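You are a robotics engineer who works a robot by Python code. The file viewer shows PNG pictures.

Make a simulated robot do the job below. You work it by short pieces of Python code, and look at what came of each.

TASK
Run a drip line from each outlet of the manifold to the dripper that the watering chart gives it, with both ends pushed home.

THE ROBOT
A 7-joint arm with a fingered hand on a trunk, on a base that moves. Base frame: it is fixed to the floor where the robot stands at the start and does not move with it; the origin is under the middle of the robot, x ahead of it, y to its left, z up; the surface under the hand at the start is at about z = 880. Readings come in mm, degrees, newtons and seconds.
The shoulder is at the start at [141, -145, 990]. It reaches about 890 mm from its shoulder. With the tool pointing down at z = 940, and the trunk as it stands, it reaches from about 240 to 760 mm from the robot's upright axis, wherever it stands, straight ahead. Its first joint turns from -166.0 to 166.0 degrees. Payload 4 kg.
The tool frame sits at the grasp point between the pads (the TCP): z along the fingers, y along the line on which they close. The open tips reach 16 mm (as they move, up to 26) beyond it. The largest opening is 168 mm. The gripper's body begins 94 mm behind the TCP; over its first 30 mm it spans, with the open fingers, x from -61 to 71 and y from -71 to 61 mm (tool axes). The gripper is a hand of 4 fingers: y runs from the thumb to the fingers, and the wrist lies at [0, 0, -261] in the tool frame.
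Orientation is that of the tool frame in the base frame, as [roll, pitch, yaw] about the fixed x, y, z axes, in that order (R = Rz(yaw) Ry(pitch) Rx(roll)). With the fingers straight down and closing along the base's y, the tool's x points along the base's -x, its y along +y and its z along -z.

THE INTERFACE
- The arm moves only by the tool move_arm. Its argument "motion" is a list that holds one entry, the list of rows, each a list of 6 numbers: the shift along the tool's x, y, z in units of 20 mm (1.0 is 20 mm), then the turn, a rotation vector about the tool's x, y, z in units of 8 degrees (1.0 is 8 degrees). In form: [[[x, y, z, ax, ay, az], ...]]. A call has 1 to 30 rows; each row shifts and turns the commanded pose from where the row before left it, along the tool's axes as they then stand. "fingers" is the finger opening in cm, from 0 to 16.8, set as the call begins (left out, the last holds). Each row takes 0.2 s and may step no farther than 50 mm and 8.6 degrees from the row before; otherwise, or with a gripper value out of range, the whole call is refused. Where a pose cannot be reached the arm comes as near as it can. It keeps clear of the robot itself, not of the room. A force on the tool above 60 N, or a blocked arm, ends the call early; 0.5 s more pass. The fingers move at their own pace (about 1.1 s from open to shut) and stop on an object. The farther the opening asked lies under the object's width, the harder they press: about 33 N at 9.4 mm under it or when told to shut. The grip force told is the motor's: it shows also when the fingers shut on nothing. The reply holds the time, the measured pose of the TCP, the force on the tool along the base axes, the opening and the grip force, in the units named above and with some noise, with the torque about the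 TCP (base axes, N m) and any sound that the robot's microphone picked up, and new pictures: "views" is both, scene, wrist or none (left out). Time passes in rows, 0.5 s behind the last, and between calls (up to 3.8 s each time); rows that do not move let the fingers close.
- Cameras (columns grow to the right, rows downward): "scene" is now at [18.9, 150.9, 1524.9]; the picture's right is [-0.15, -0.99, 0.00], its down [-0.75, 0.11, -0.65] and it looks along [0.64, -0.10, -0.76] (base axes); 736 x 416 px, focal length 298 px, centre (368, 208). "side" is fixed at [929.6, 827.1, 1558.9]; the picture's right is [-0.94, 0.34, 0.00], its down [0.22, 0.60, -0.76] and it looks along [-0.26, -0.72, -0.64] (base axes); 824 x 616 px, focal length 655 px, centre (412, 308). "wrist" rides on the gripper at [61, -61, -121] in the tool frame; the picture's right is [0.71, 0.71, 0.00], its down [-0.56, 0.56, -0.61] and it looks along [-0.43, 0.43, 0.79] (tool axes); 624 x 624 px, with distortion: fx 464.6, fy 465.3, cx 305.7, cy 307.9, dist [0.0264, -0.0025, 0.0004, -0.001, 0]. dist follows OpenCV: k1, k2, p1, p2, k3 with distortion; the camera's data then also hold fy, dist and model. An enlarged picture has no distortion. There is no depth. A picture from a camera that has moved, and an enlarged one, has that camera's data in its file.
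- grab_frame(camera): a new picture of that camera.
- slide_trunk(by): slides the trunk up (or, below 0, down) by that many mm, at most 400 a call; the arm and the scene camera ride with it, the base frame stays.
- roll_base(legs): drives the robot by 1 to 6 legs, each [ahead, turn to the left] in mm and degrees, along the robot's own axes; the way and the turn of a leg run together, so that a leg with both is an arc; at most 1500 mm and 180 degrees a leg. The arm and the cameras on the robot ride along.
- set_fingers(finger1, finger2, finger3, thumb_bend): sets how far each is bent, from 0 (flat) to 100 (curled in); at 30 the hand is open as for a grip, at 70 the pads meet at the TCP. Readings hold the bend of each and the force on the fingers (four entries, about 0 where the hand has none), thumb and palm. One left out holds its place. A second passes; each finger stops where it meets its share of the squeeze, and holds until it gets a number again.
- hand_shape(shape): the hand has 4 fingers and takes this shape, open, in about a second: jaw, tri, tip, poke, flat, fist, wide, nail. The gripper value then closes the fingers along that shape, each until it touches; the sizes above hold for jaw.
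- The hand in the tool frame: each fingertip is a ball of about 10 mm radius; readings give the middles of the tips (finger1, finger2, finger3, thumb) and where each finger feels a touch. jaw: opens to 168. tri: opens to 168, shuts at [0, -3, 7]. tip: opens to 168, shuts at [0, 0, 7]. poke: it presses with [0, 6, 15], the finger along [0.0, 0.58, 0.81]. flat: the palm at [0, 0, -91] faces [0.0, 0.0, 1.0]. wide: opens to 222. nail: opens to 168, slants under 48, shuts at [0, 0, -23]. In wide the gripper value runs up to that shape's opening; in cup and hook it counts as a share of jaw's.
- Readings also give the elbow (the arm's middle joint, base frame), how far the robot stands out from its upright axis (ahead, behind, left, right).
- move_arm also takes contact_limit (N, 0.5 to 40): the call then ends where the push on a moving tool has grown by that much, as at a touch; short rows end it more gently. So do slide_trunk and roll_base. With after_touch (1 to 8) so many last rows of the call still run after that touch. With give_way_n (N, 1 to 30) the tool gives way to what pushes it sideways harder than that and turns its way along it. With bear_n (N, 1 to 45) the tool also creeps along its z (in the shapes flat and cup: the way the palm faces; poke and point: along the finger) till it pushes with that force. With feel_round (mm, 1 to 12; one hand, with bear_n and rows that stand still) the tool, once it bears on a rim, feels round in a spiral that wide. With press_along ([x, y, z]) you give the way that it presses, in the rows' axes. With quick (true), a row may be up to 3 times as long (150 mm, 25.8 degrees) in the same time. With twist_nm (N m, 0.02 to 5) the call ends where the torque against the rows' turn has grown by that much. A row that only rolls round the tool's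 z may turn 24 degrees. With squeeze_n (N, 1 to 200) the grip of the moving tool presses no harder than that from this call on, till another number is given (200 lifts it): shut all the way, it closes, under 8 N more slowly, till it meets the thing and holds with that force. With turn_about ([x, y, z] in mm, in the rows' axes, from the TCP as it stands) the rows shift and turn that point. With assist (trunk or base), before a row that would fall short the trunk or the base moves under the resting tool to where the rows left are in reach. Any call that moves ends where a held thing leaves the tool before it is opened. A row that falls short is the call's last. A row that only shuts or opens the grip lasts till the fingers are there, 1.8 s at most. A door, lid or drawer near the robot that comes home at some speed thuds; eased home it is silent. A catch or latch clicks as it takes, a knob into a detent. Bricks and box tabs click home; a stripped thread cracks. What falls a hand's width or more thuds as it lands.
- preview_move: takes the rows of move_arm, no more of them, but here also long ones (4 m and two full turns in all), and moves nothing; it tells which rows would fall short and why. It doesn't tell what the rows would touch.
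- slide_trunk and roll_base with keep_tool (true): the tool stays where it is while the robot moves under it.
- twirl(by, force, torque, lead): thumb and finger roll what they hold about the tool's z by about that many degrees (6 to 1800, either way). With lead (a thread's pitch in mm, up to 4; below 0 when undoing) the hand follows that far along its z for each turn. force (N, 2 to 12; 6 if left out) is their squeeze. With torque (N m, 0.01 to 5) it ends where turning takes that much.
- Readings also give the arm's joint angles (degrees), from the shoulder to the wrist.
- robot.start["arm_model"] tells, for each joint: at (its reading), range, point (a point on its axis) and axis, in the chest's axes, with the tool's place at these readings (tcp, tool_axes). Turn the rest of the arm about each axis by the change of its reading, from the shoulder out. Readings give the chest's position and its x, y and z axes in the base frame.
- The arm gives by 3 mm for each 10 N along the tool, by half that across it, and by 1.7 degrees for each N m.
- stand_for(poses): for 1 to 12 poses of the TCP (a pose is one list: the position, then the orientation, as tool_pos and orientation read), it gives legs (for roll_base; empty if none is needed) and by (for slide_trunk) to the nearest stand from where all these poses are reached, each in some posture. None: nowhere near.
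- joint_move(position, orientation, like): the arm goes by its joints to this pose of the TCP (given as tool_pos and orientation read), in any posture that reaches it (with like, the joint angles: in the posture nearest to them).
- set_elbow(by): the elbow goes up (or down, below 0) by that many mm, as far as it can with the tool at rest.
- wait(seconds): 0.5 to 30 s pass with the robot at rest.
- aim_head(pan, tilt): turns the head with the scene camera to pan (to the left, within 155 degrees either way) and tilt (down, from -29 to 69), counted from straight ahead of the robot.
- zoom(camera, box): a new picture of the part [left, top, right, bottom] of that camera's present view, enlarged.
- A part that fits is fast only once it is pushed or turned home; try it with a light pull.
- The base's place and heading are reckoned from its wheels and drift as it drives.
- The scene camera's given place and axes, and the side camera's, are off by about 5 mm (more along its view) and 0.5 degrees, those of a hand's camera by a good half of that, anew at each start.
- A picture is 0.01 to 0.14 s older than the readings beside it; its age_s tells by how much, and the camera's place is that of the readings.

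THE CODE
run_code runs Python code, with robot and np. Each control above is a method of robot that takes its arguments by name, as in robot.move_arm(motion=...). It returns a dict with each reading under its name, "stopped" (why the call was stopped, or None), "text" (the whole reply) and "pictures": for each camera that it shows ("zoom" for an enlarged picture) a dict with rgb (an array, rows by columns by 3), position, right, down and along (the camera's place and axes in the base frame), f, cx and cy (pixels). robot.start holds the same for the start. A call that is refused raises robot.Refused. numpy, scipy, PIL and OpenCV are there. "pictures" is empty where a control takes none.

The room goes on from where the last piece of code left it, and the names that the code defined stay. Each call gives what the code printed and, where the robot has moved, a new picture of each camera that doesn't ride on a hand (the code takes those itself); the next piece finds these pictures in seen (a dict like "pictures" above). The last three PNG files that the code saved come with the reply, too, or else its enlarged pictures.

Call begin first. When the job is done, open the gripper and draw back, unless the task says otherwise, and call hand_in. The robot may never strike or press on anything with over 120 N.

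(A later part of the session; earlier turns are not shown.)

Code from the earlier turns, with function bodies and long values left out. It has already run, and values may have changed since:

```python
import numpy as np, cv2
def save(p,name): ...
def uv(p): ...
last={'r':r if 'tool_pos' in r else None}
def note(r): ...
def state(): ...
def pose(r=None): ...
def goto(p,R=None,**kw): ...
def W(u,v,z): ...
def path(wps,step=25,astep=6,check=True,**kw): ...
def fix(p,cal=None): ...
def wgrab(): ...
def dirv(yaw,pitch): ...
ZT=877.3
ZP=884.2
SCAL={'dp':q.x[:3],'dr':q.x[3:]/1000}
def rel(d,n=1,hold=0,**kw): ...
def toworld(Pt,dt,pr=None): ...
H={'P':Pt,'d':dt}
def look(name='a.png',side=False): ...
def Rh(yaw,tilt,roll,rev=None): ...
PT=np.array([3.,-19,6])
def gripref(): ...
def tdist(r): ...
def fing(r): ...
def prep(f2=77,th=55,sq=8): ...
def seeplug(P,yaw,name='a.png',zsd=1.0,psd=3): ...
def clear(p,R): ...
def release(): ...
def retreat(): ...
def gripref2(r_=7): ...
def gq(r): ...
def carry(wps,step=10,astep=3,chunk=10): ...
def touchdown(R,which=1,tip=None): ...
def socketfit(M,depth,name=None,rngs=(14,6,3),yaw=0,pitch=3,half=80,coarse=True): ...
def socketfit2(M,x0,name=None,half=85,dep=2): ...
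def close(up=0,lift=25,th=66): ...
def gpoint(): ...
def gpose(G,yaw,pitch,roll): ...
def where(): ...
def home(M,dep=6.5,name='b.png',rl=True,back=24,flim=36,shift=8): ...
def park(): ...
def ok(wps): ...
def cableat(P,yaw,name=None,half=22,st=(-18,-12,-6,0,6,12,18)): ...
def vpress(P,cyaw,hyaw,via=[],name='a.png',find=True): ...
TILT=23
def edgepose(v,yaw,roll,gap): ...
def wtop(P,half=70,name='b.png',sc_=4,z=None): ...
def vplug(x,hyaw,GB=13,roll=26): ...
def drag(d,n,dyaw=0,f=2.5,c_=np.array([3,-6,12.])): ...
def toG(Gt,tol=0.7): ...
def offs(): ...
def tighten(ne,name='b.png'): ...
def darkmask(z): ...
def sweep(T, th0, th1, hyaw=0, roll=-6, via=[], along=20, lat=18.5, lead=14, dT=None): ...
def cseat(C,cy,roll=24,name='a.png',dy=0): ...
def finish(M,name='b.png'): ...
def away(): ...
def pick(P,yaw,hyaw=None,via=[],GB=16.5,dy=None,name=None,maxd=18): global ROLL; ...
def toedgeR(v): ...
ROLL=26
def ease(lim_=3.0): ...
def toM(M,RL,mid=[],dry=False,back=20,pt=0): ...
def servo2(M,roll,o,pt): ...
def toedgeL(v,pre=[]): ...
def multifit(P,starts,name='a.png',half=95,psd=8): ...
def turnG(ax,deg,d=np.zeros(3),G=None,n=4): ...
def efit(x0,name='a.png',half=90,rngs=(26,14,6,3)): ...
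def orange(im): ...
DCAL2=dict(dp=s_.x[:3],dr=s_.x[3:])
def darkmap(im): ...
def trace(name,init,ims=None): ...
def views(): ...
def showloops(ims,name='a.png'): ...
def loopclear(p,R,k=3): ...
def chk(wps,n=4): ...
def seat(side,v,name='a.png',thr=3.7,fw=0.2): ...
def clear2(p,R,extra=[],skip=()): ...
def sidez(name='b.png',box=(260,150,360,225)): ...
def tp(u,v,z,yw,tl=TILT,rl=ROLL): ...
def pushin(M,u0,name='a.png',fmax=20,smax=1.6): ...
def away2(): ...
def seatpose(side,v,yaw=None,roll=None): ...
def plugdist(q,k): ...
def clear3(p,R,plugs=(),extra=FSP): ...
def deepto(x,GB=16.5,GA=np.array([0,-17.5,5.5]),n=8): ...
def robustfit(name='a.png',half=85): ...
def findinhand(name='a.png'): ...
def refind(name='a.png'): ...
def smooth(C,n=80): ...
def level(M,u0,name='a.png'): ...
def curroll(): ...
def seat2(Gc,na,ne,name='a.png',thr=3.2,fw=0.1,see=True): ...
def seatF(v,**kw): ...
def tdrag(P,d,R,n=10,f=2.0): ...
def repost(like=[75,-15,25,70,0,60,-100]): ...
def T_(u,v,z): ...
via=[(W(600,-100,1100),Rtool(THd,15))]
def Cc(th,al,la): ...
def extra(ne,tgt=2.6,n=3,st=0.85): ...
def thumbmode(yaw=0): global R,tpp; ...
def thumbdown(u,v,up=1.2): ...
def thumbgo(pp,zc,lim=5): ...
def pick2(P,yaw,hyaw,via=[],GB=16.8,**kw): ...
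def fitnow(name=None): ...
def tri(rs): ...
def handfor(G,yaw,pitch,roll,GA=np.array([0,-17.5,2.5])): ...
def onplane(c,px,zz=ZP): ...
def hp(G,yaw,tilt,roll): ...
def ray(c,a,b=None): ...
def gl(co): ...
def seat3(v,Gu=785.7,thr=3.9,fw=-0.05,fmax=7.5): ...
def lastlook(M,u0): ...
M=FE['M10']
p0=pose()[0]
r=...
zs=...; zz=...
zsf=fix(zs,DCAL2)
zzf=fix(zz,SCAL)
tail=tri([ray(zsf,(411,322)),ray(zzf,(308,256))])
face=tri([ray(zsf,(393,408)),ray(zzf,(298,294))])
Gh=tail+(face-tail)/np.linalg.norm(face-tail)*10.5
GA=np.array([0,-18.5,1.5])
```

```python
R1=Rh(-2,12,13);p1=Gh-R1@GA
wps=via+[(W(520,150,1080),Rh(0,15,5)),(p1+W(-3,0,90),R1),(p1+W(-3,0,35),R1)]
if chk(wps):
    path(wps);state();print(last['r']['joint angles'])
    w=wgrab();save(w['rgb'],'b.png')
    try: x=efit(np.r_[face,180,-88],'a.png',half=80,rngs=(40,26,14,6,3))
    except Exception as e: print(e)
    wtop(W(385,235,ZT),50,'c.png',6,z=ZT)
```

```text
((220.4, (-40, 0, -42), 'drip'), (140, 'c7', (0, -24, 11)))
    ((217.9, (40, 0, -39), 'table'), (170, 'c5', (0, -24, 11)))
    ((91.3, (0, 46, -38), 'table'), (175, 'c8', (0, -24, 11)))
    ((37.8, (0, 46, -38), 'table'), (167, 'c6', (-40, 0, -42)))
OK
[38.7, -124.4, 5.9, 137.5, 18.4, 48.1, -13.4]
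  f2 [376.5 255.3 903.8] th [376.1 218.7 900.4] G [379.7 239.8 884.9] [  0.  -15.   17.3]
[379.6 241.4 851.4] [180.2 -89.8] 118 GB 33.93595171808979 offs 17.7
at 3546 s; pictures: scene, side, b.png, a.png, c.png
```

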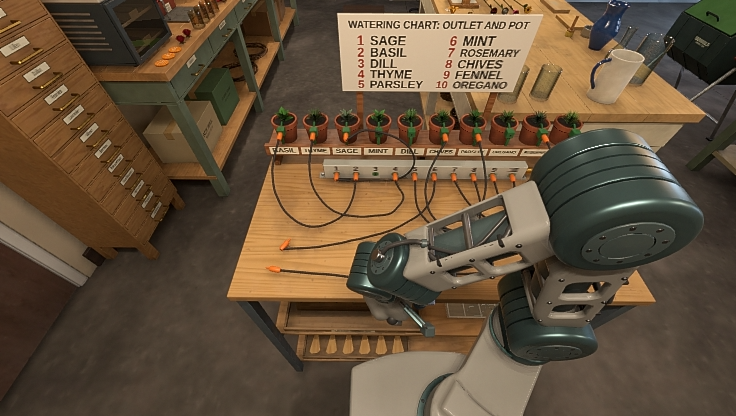

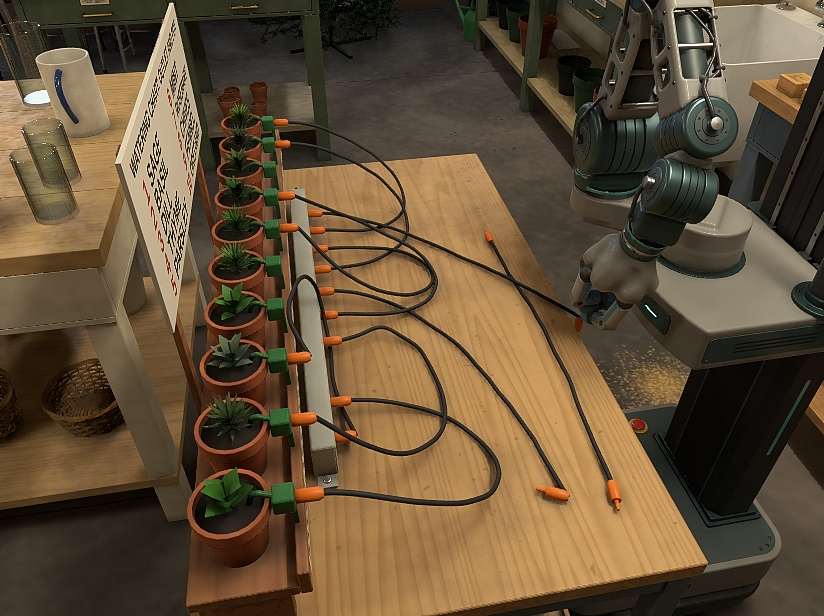

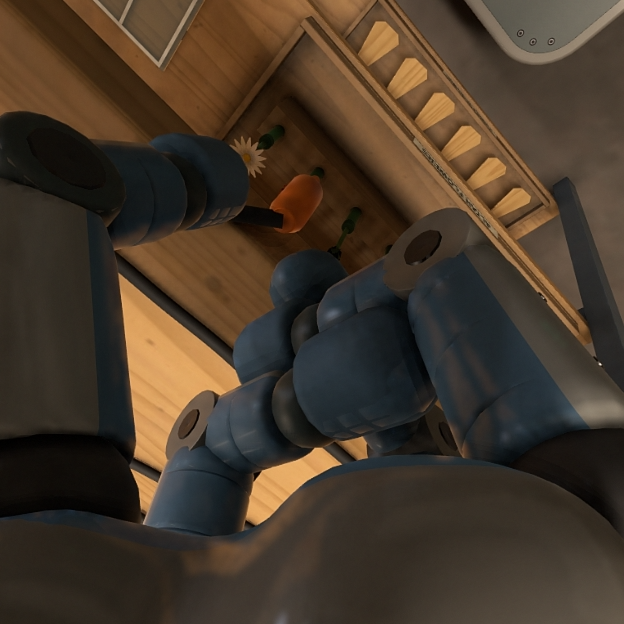

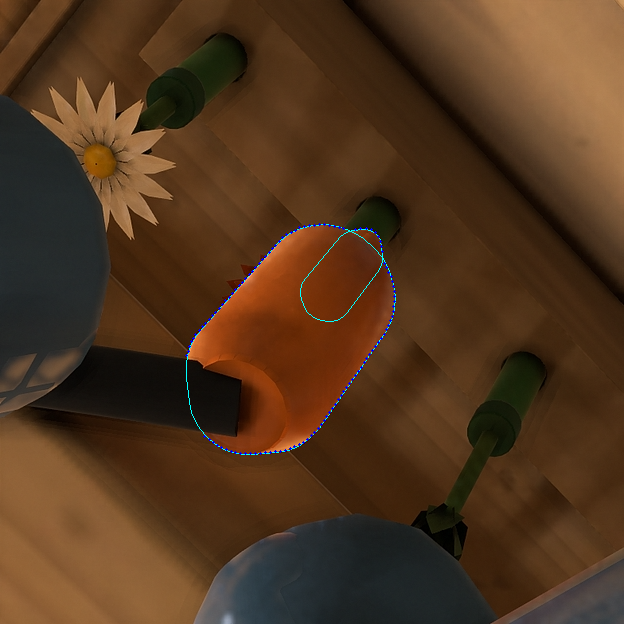

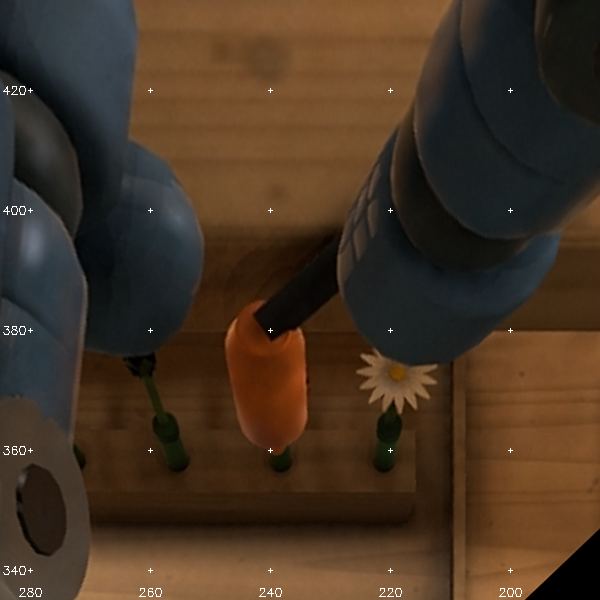

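```python
rel([0,0,0],1,squeeze_n=200);note(robot.set_fingers(thumb_bend=52));rel([0,0,0],1,squeeze_n=8);r=state()
def f2pos(): p,R_=pose();return p+R_@np.array(last['r']['fingertips'][1])
tg=W(379.0,260.0,872)
r=rel(tg+[0,0,20]-f2pos(),3,hold=2);state();r=rel(tg+[0,0,20]-f2pos(),1,hold=2);state()
r=rel(tg-f2pos(),10,hold=1,contact_limit=2.5);r=state();print(r['finger forces']);x=efit(x,'a.png',half=80,rngs=(20,10,6,3))
p,R_=pose();th_=p+R_@np.array([0,-26,10.]);mid_=(f2pos()+th_)/2;print('th closed',uv(th_),'mid',uv(mid_),'GB',(x[:3]-mid_)@dirv(*x[3:]),'off',uv(mid_-x[:3]))
```

```text
[0.1, 0.0, 0.1, 0.1, 0.0, 0.0]
  f2 [379.9 260.4 873. ] th [378.  216.2 870.7] G [378.8 240.6 873.5] [  0.  -23.8  -1. ]
[378.9 240.5 851. ] [177.1 -89.7] 137 GB 21.82869760348944 offs -1.5
th closed [380.8 235.9 863.5] mid [380.3 248.1 868.2] GB 17.258653466564407 off [ 1.4  7.6 17.3]
at 3554 s; pictures: scene, side, a.png
```

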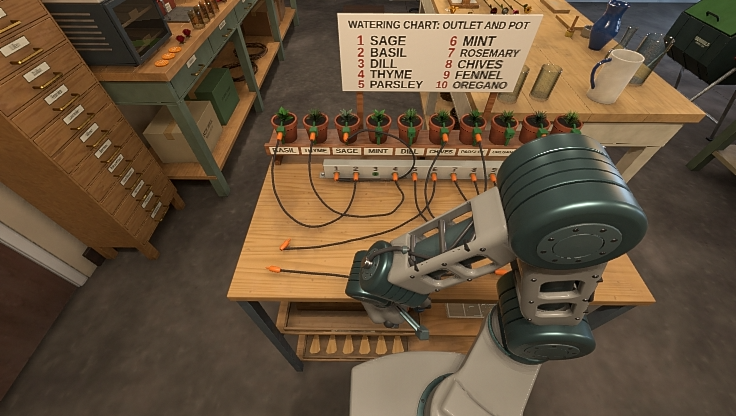

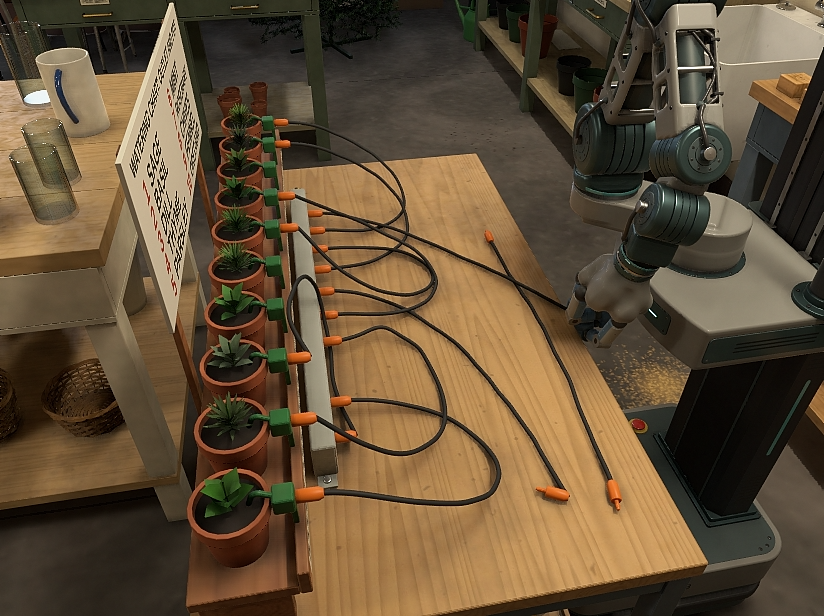

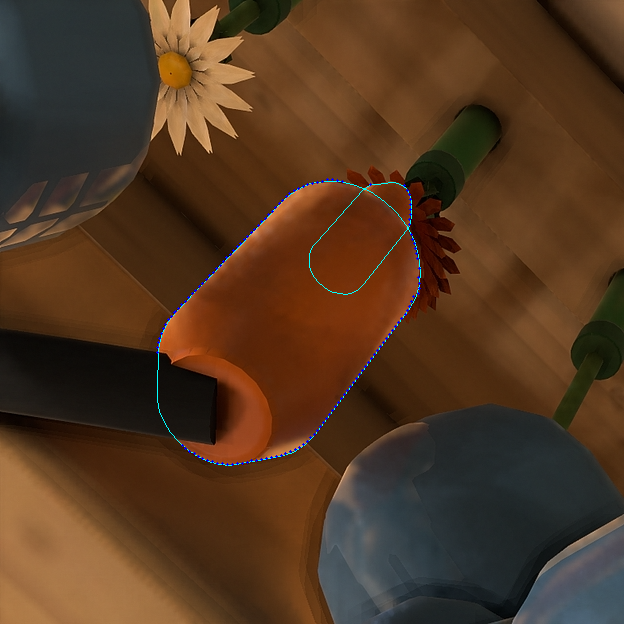

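```python
R1=Rh(-2,13,17);f2w=W(378.4,257.8,870.8);p1=f2w-R1@np.array(last['r']['fingertips'][1])
r=path([(p1,R1)],step=1.5,astep=1.5,contact_limit=2.5);r=state();print(r['finger forces'],uv(f2pos()));x=efit(x,'a.png',half=80,rngs=(20,10,6,3))
r=note(robot.set_fingers(thumb_bend=60));fing(r);x=efit(x,'a.png',half=80,rngs=(20,10,6,3))
r=note(robot.set_fingers(thumb_bend=66));fing(r);r=state();fing(r)
x=efit(x,'b.png',half=80,rngs=(36,22,10,6,3));print(np.round(H['P'],1),np.round(H['d'],2).tolist())
```

```text
[0.0, 0.1, 0.0, 0.0, 0.0, 0.0] [378.3 259.4 869.9]
  f2 [378.3 259.4 869.9] th [375.9 215.1 870.4] G [379.7 241.2 860.2] [  0.  -18.9   9.8]
[379.  240.7 851.2] [174.7 -89.7] 126 GB 9.221468827643907 offs 10.2
b 77.0 60.0 tips [-4.4, -5.0] [-31.7, 6.9] ff 0.9 0.9 touch [[-0.9, -8.1, -3.4], [-2.1, -23.8, 3.0]] 17.0 F [ 1.6  0.2 -0.8]
  f2 [378.3 259.3 869.9] th [378.2 231.4 866.2] G [380.  242.9 859.4] [  0.  -16.9  10. ]
[378.9 242.5 851.5] [177.3 -86.9] 22 GB 8.156944293668033 offs 8.5
b 77.0 63.0 tips [-4.4, -5.0] [-29.0, 9.0] ff 2.0 1.8 touch [[-2.5, -7.0, 0.1], [-3.0, -21.8, 4.9]] 15.6 F [-0.   0.1  0. ]
b 77.0 63.0 tips [-4.4, -5.0] [-29.0, 9.0] ff 2.1 1.8 touch [[-2.6, -7.8, -2.0], [-2.0, -21.1, 3.3]] 14.3 F [-0.6 -0.1 -0.4]
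  f2 [378.3 259.4 869.9] th [378.3 231.8 863.7] G [380.5 244.1 857.2] [  0.  -15.2  11.8]
[379.5 243.7 851.1] [169.6 -87. ] 23 GB 6.382695252215366 offs 9.3
[  1.8 -13.4  17.6] [0.28, 0.29, 0.92]
at 3560 s; pictures: scene, side, a.png, b.png
```

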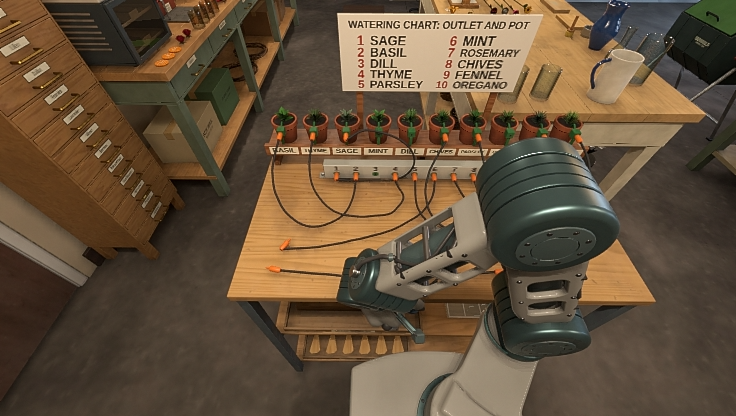

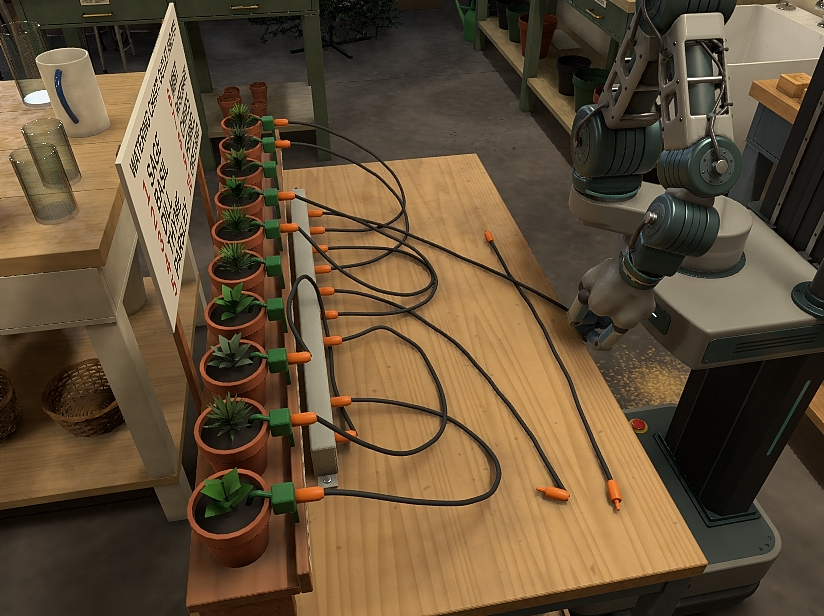

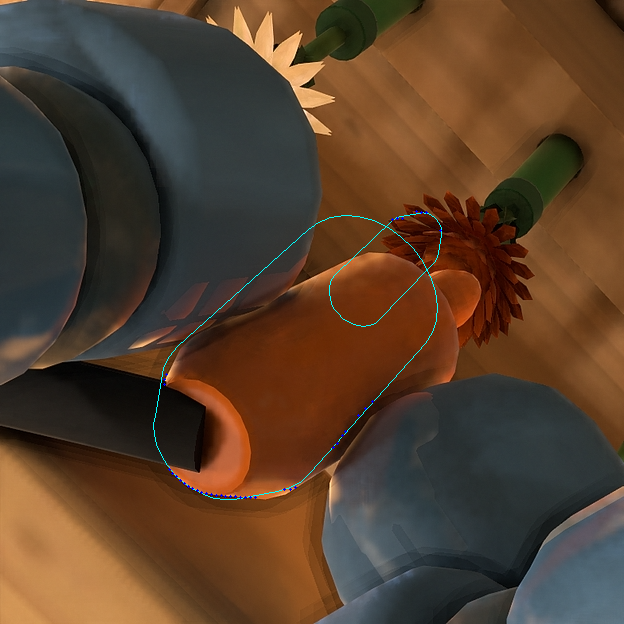

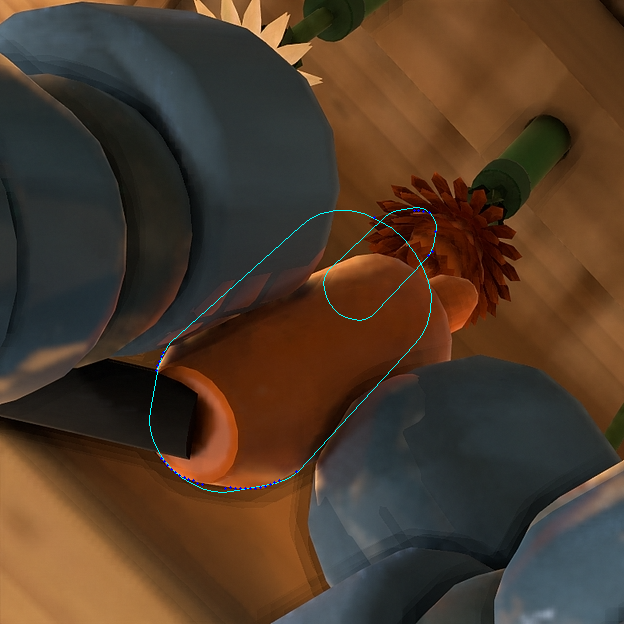

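```python
r=note(robot.set_fingers(thumb_bend=66));fing(r);r=state();fing(r)
x=efit(np.r_[W(379.5,249,851.5),90,-74],'a.png',half=80,rngs=(40,22,10,6,3));print(np.round(H['P'],1),np.round(H['d'],2).tolist())
def gb2():
    r=last['r'];m_=(np.array(r['fingertips'][1])+np.array(r['fingertips'][3]))/2;g=(H['P']-m_)@H['d'];return round(g,1),np.round(H['P']-g*H['d']-m_,1)
print(gb2())
```

```text
b 77.0 64.0 tips [-2.8, -2.7] [-26.6, 9.0] ff 6.1 6.3 touch [[-2.4, -7.9, 2.6], [-2.6, -20.0, 7.3]] 13.0 F [1.  0.2 1.2]
b 77.0 64.0 tips [-2.8, -2.7] [-26.6, 9.0] ff 6.2 6.3 touch [[-2.3, -7.4, 3.4], [-1.7, -19.6, 7.0]] 12.7 F [-0.6 -0.1 -0.2]
  f2 [378.3 260.2 867.2] th [378.4 234.  863.1] G [382.  248.8 851.7] [ 0.  -8.8 16. ]
[381.2 248.9 849.7] [101.5 -78.5] 62 GB 2.192967296886622 offs 14.1
[ 0.6 -7.8 17.8] [0.27, 0.46, 0.85]
(np.float64(15.6), array([-3.9, -0.3,  1.4]))
at 3562 s; pictures: scene, side, a.png
```

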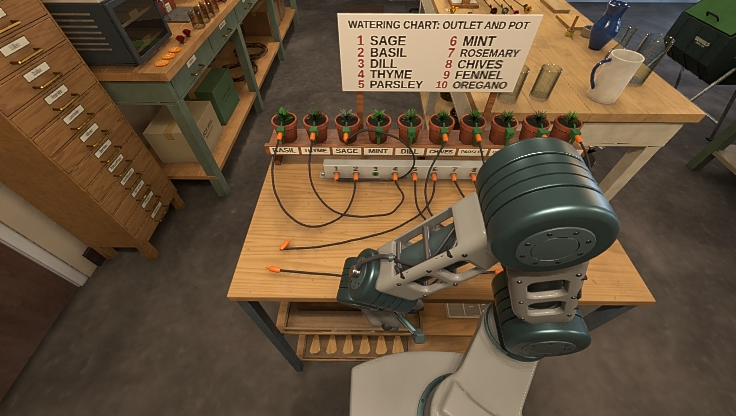

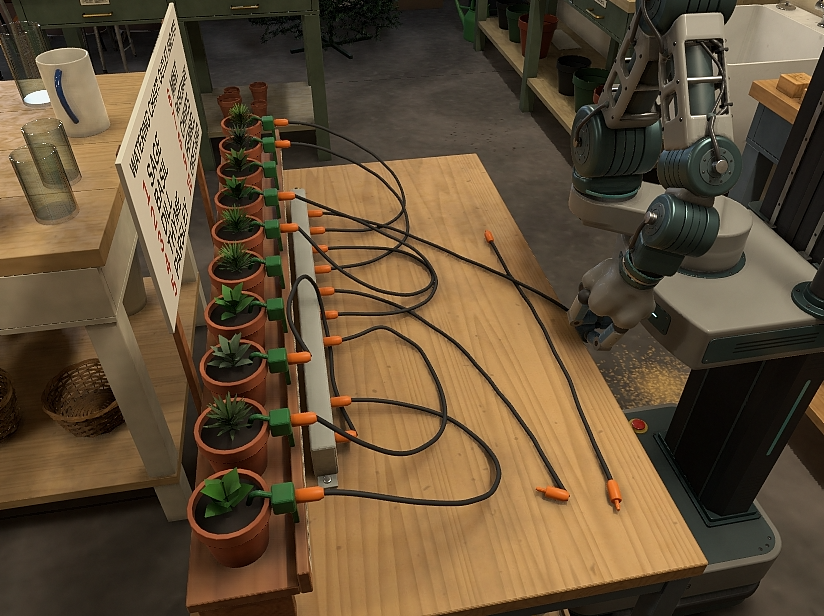

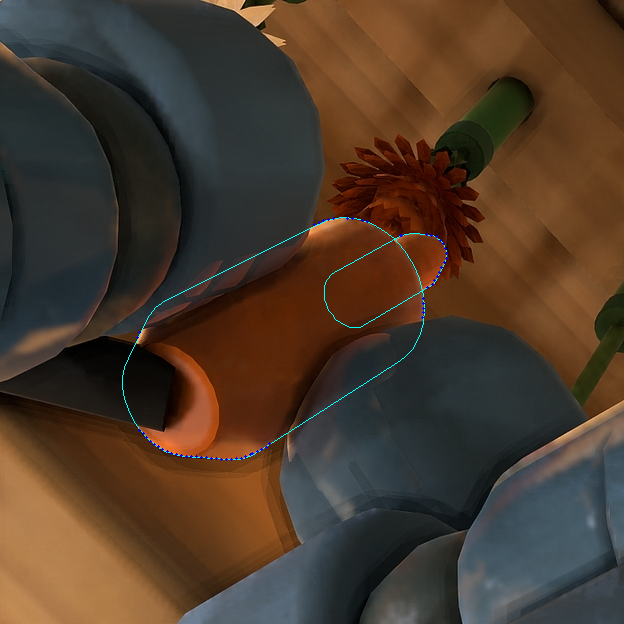

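```python
r=rel(W(-2,0,50),10,hold=1,contact_limit=4);fing(r)
GP=np.array([-1.5,-14.7,3.5])
def hq(G,yaw,tilt,roll): R1=Rh(yaw,tilt,roll);return G-R1@GP,R1
for yw in (70,55,40):
    wps=[hq(W(440,235,935),yw*0.5,20,20),hq(W(520,175,930),yw,30,26),hq(W(520,175,905),yw,30,26),hq(W(520,175,892)-18*dirv(yw,0),yw,-6,26)]
    print(yw);chk(wps)
```

```text
b 76.0 64.0 tips [-2.8, -2.7] [-26.6, 9.0] ff 6.2 6.2 touch [[-2.2, -7.5, 3.1], [-2.3, -19.8, 6.8]] 12.8 F [ 0.8  0.1 -0.7]
70
    ((51.6, (0, 46, -38), 'table'), (146, 'c6', (0, -24, 11)))
    ((47.5, (40, 0, -39), 'table'), (73, 'c8', (0, -24, 11)))
    ((22.5, (40, 0, -39), 'table'), (65, 'c8', (0, -24, 11)))
    ((12.5, (0, 46, -38), 'table'), (61, 'c5', (0, -24, 11)))
would fall short: row 4, 5 (row 4: joint 2, 4 at its end (1 is at the shoulder); short by 24.0 mm and 9.0 degrees; another posture of the arm reaches the last pose; with assist the robot looks for a place from which the rows are i
55
    ((51.2, (0, 46, -38), 'table'), (148, 'c6', (0, -24, 11)))
    ((47.5, (40, 0, -39), 'table'), (73, 'c8', (0, -24, 11)))
    ((22.5, (40, 0, -39), 'table'), (65, 'c5', (0, -24, 11)))
    ((12.5, (0, 46, -38), 'table'), (65, 'c5', (0, -24, 11)))
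would fall short: row 3 (row 3: joint 2, 4 at its end (1 is at the shoulder); short by 10.0 mm and 3.0 degrees; another posture of the arm reaches the last pose; with assist the robot looks for a place from which the rows are in r
40
    ((50.8, (0, 46, -38), 'table'), (149, 'c6', (0, -24, 11)))
    ((47.5, (40, 0, -39), 'table'), (73, 'c8', (0, -24, 11)))
    ((22.5, (40, 0, -39), 'table'), (66, 'c5', (0, -24, 11)))
    ((12.5, (0, 46, -38), 'table'), (67, 'c5', (0, -24, 11)))
OK
at 3564 s; pictures: scene, side
```

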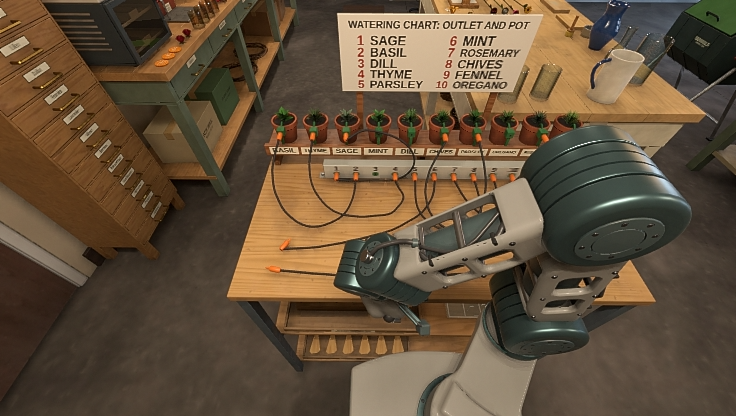

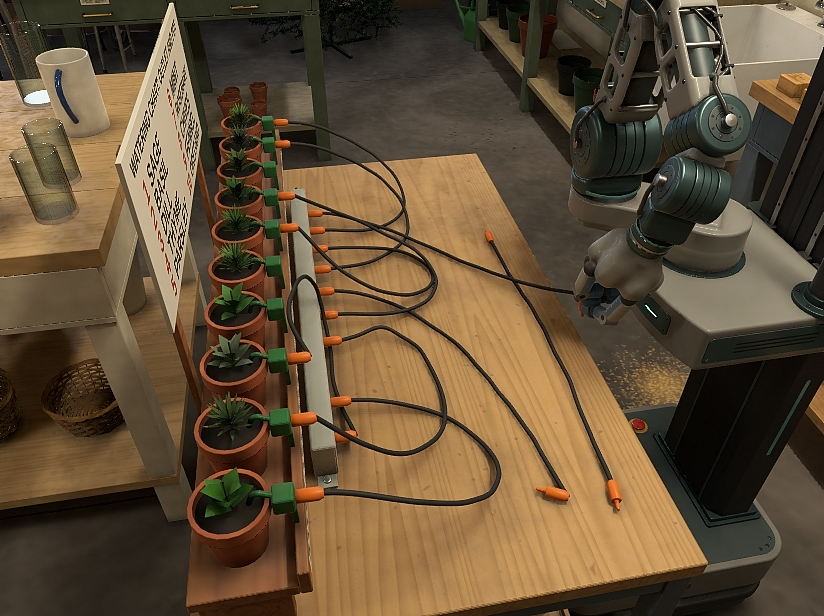

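```python
for yw in (-90,-75,-60):
    wps=[hq(W(430,235,935),yw*0.4,12,20),hq(W(535,195,930),yw,5,24),hq(W(535,195,906),yw,-5,26),hq(W(535,195,894)+22*dirv(yw,0),yw,5,26)]
    print(yw);chk(wps)
```

```text
-90
    ((50.5, (0, 46, -38), 'table'), (112, 'c6', (0, 46, -38)))
    ((52.7, (0, 46, -38), 'table'), (47, 'c5', (0, 46, -38)))
    ((26.5, (0, 46, -38), 'table'), (27, 'c6', (0, 46, -38)))
    ((14.2, (0, 46, -38), 'table'), (12, 'c5', (0, 46, -38)))
OK
-75
    ((50.5, (0, 46, -38), 'table'), (116, 'c6', (0, 46, -38)))
    ((52.7, (0, 46, -38), 'table'), (49, 'c6', (0, 46, -38)))
    ((26.5, (0, 46, -38), 'table'), (23, 'c6', (0, 46, -38)))
    ((14.2, (0, 46, -38), 'table'), (15, 'c6', (0, 46, -38)))
OK
-60
    ((50.5, (0, 46, -38), 'table'), (121, 'c6', (0, 46, -38)))
    ((52.7, (0, 46, -38), 'table'), (48, 'c6', (0, 46, -38)))
    ((26.5, (0, 46, -38), 'table'), (23, 'c6', (0, 46, -38)))
    ((14.2, (0, 46, -38), 'table'), (11, 'c6', (0, 46, -38)))
OK
at 3564 s; pictures: scene, side
```

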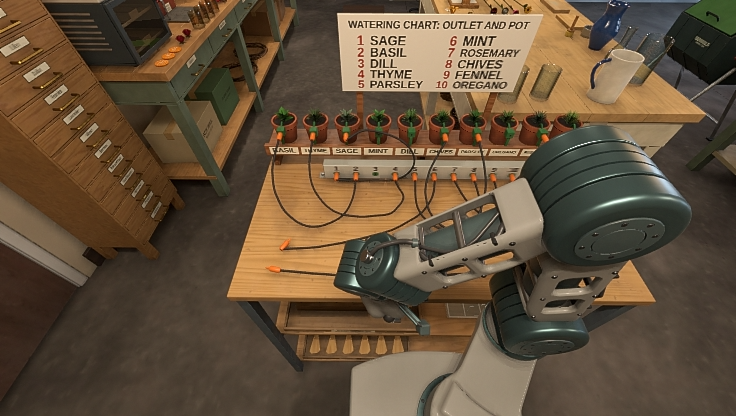

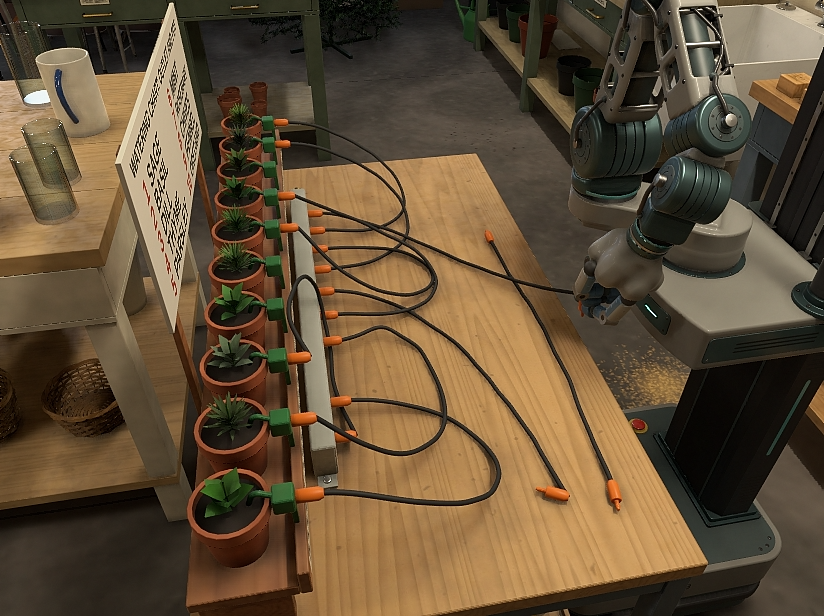

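```python
yw=-95
wps=[hq(W(440,255,932),-35,12,20),hq(W(500,270,928),-70,8,20),hq(W(532,270,915),yw,5,20)]
if chk(wps):
    path(wps,step=10,astep=3);r=state();fing(r);print(r['joint angles'])
    x=efit(toworld(H['P'],H['d'],pose()),'a.png',half=80,rngs=(30,16,8,4,3));print(gb2(),np.round(H['d'],2).tolist());sidez('c.png',(380,200,620,380))
```

```text
((49.8, (0, 46, -38), 'table'), (98, 'c6', (0, 46, -38)))
    ((55.6, (0, 46, -38), 'table'), (51, 'c6', (0, 46, -38)))
    ((42.7, (0, 46, -38), 'table'), (34, 'c6', (0, 20, -20)))
OK
b 76.0 64.0 tips [-2.8, -2.7] [-26.6, 9.0] ff 6.1 6.1 touch [[-2.6, -8.8, 2.2], [-2.6, -20.0, 7.4]] 12.3 F [-0.6 -0.2 -1.4]
[38.4, -66.1, 32.2, 95.5, -22.2, 70.7, 53.6]
  f2 [543.8 270.3 913.9] th [517.5 272.5 911.2] G [531.8 269.6 896.3] [ 0.  -7.8 18. ]
[531.9 270.5 895.7] [ 53.7 -77.2] 77 GB 0.640223804841863 offs 16.4
(np.float64(16.3), array([-4.6, -0. ,  1.5])) [0.27, 0.44, 0.86]
at 3572 s; pictures: scene, side, a.png, c.png
```

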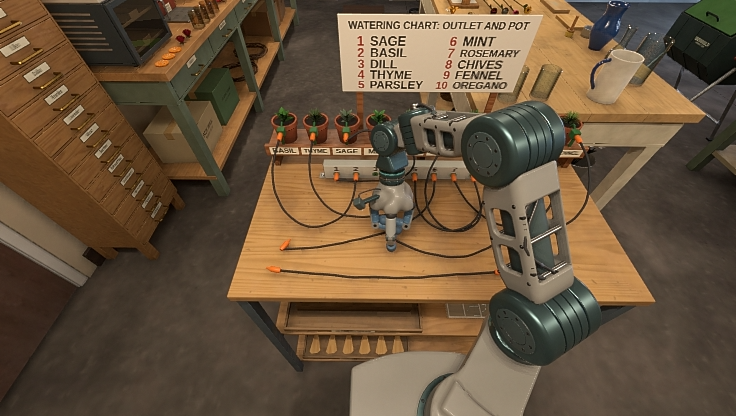

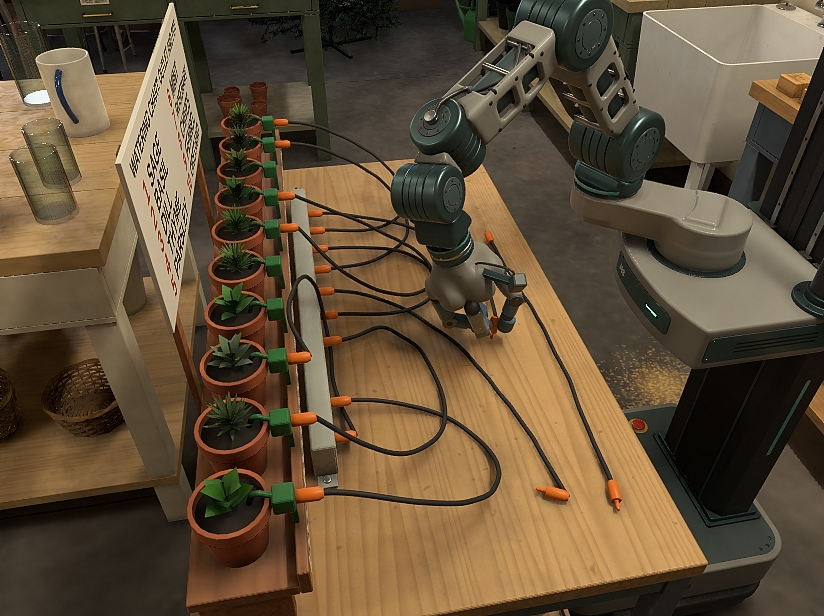

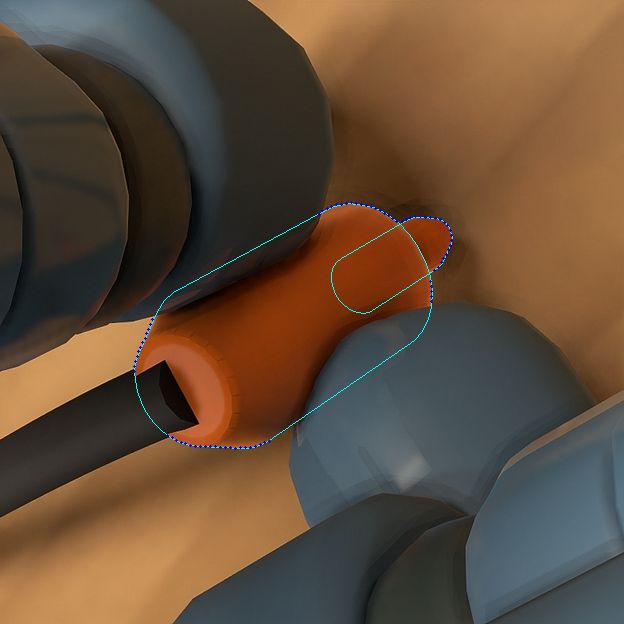

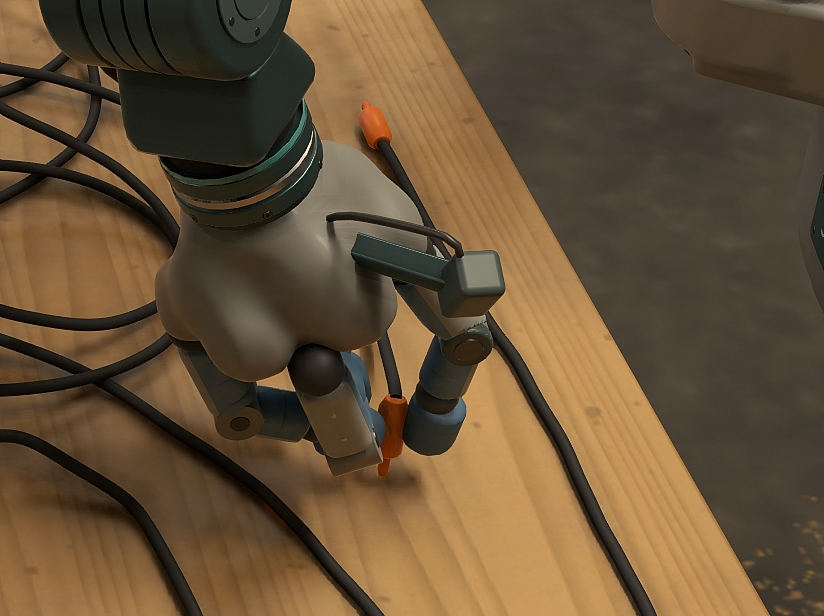

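```python
r=rel([0,0,-10],10,contact_limit=1.5);fing(r)
f_=dirv(-100,0)
for a0,a1 in ((77,60),(60,45),(45,32)):
    d_=28*(np.cos(np.radians(a1))-np.cos(np.radians(a0)))*f_+np.array([0,0,28*(np.sin(np.radians(a1))-np.sin(np.radians(a0)))])
    r=rel(d_,4,hold=1,contact_limit=4);fing(r)
    if r['stopped']: break
print(uv(f2pos()))
rel([0,0,0],1,squeeze_n=200);r=note(robot.set_fingers(thumb_bend=56));rel([0,0,45],5);state()
wtop(W(530,260,ZT),70,'b.png',4,z=ZP-2);sidez('c.png',(420,260,580,380))
```

```text
STOP stopped in row 10: the force on the tool changed by as much as was asked; the commanded po
b 76.0 64.0 tips [-2.8, -2.7] [-26.6, 9.0] ff 6.5 6.3 touch [[-2.1, -7.6, 2.3], [-2.2, -20.6, 6.5]] 13.7 F [-0.3 -0.2  1.6]
b 77.0 64.0 tips [-2.8, -2.7] [-26.6, 9.0] ff 6.1 6.0 touch [[-2.0, -7.1, 4.3], [-2.1, -19.2, 6.9]] 12.4 F [-0.   0.6  1.5]
STOP stopped in row 5: the held thing left the tool; the commanded pose is now the measured one
b 77.0 66.0 tips [-3.6, -4.2] [-16.9, 6.4] ff 0.0 0.1 touch [None, None] None F [-0.8 -0.3 -0.1]
[542.2 258.1 901.9]
at 3582 s; pictures: scene, side, b.png, c.png
```

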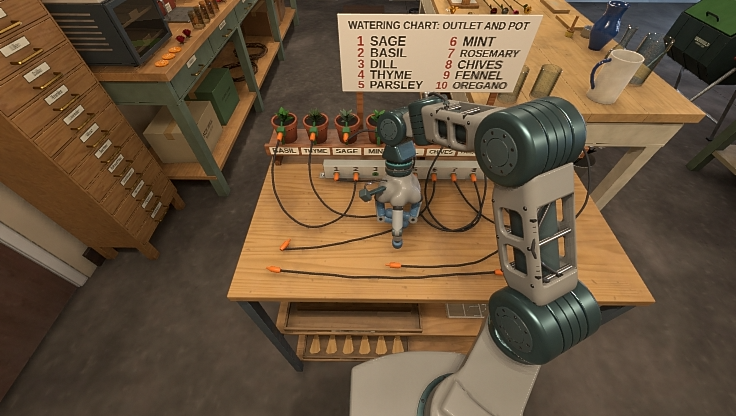

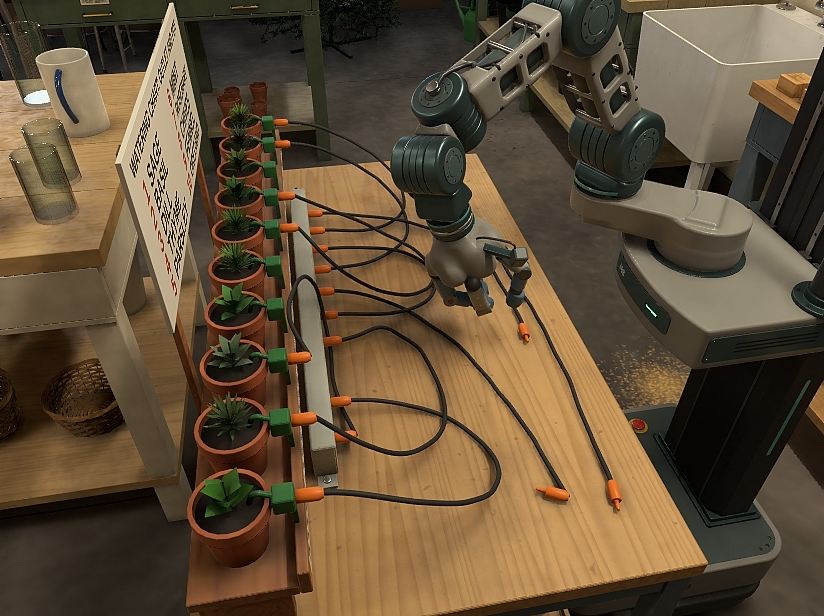

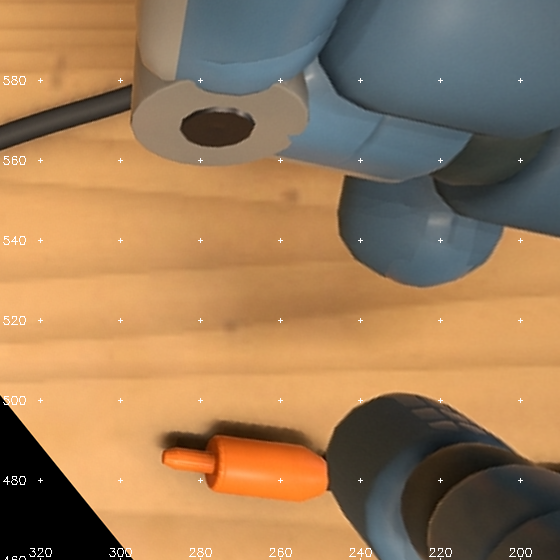

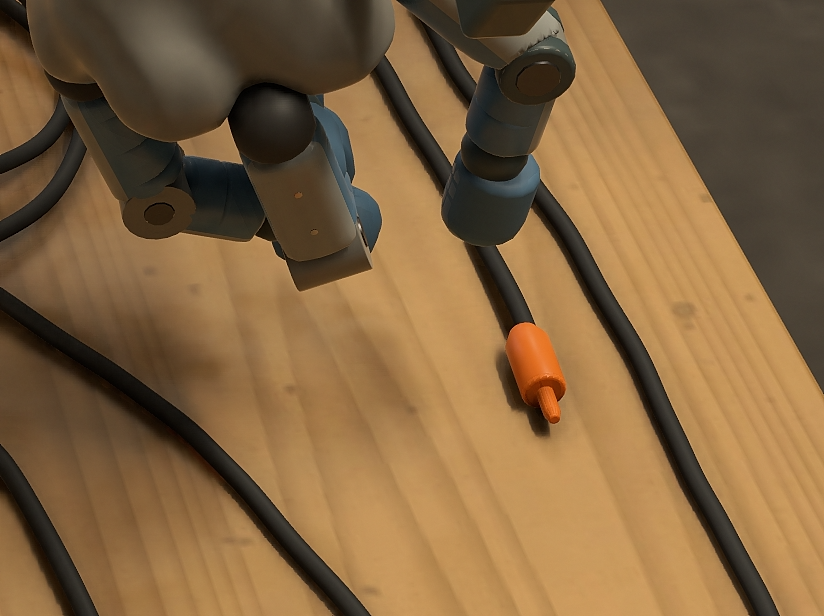

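```python
prep(78,56,8);P=W(483.5,262,ZP)
pre=[(W(530,240,1010),Rh(-50,10,15)),(W(540,220,1030),Rh(0,18,10))]
path(pre);print(last['r']['joint angles'])
for hy in (67,72,77):
    R1=Rh(hy,TILT,ROLL);print(hy,ok([(W(520,250,990),Rh(40,22,15)),(P-8*dirv(hy,0)+[0,0,50]-R1@PT,R1),(P-R1@gripref(),R1)]))
for du in (15,30):
    R1=Rh(70,TILT,ROLL);P2=P+W(du,0,0);print(du,ok([(W(520,250,990),Rh(40,22,15)),(P2-8*dirv(70,0)+[0,0,50]-R1@PT,R1),(P2-R1@gripref(),R1)]))
```

```text
[36.6, -96.0, -7.6, 123.4, 40.4, 57.2, -65.0]
67 OK
72 OK
77 OK
15 OK
30 OK
at 3591 s; pictures: scene, side
```

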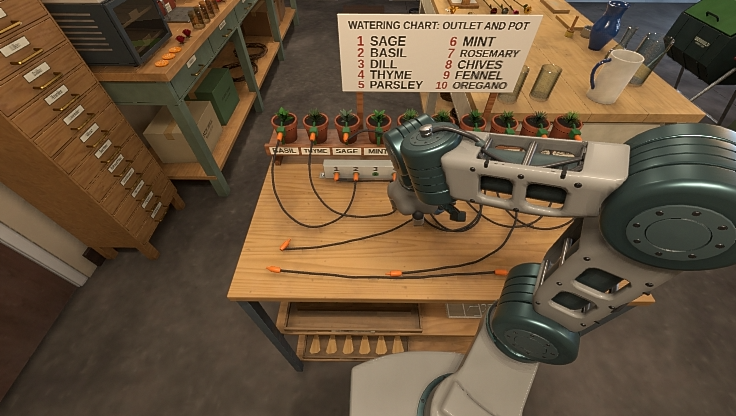

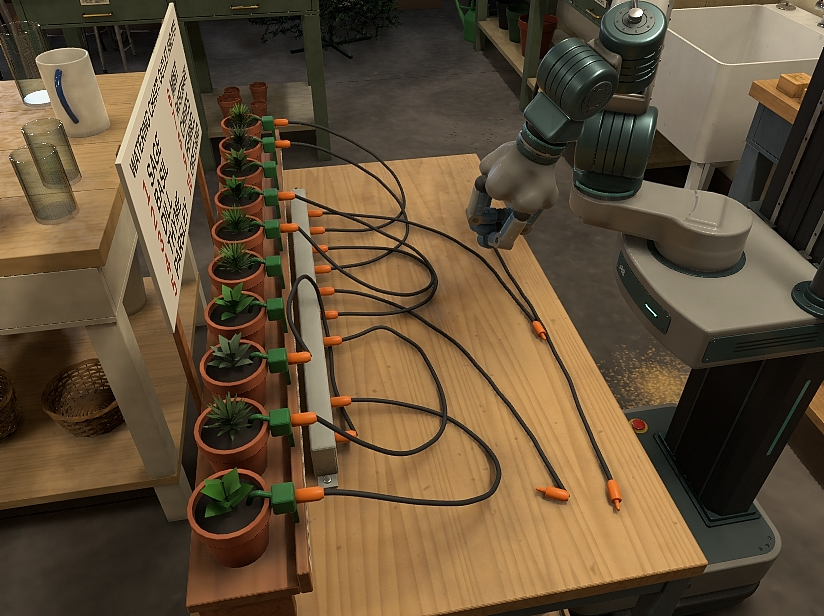

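```python
thumbmode(0)
wps=[T_(490,250,1000),T_(455,240,935)]
if chk(wps):
    path(wps);state();wtop(W(460,270,ZT),70,'b.png',4,z=ZP-2)
    x=seeplug(W(457,258,ZP),92,'a.png')
```

```text
((145.1, (40, 0, -39), 'table'), (137, 'c6', (0, -24, 11)))
    ((80.1, (40, 0, -39), 'table'), (124, 'c6', (0, -24, 11)))
OK
plug [454.4 276.8 884. ] [94.5  0.1] q 0.79 191 198 j [44.9, -118.4, -7.4, 141.1, 20.6, 32.4, -30.4]
at 3595 s; pictures: scene, side, b.png, a.png
```

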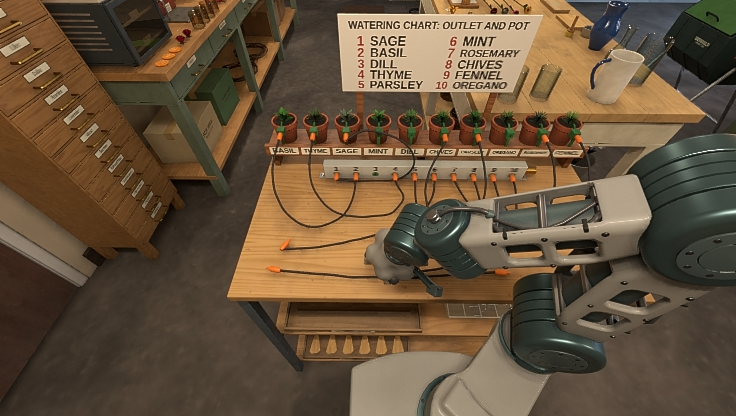

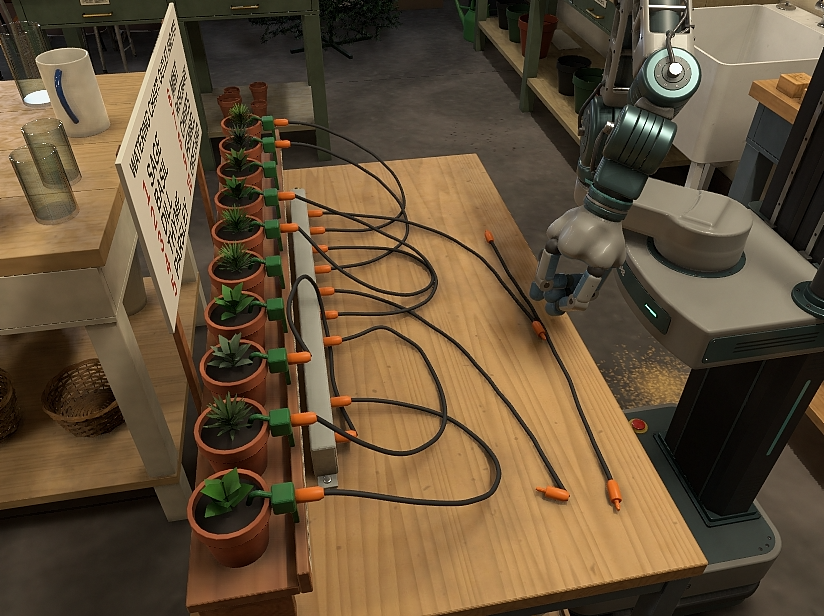

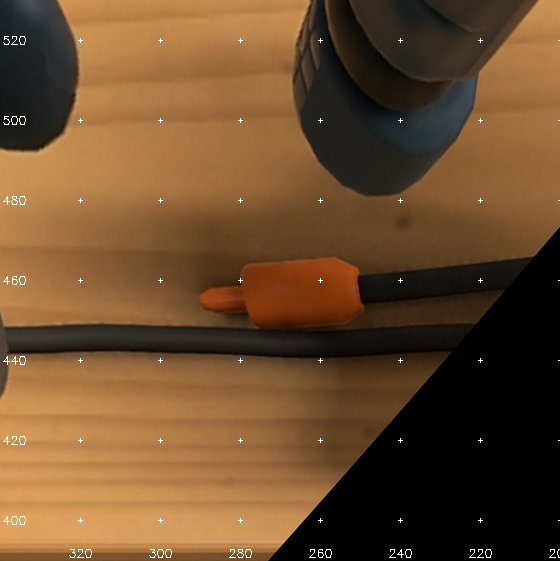

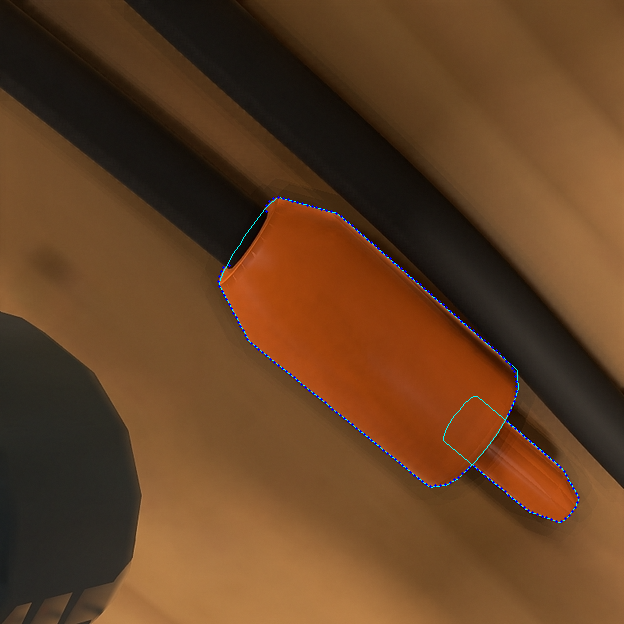

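```python
goto(*T_(461,318,930));zc=thumbdown(461,318,up=0.8)
thumbgo([(446,309),(443,296),(444,289),(454,286),(464,283)],zc)
wtop(W(465,265,ZT),50,'b.png',6,z=ZP)
```

```text
STOP stopped in row 8: the force on the tool changed by as much as was asked; the commanded pos
zc 892.0847763664469 [0.0, 0.0, 0.0, 0.0, 0.9, 0.0]
[465.  281.1 892.1] [0.0, 0.0, 0.1, 0.1, 0.2, 0.1] [-0.1  0.2 -0.6]
at 3604 s; pictures: scene, side, b.png
```

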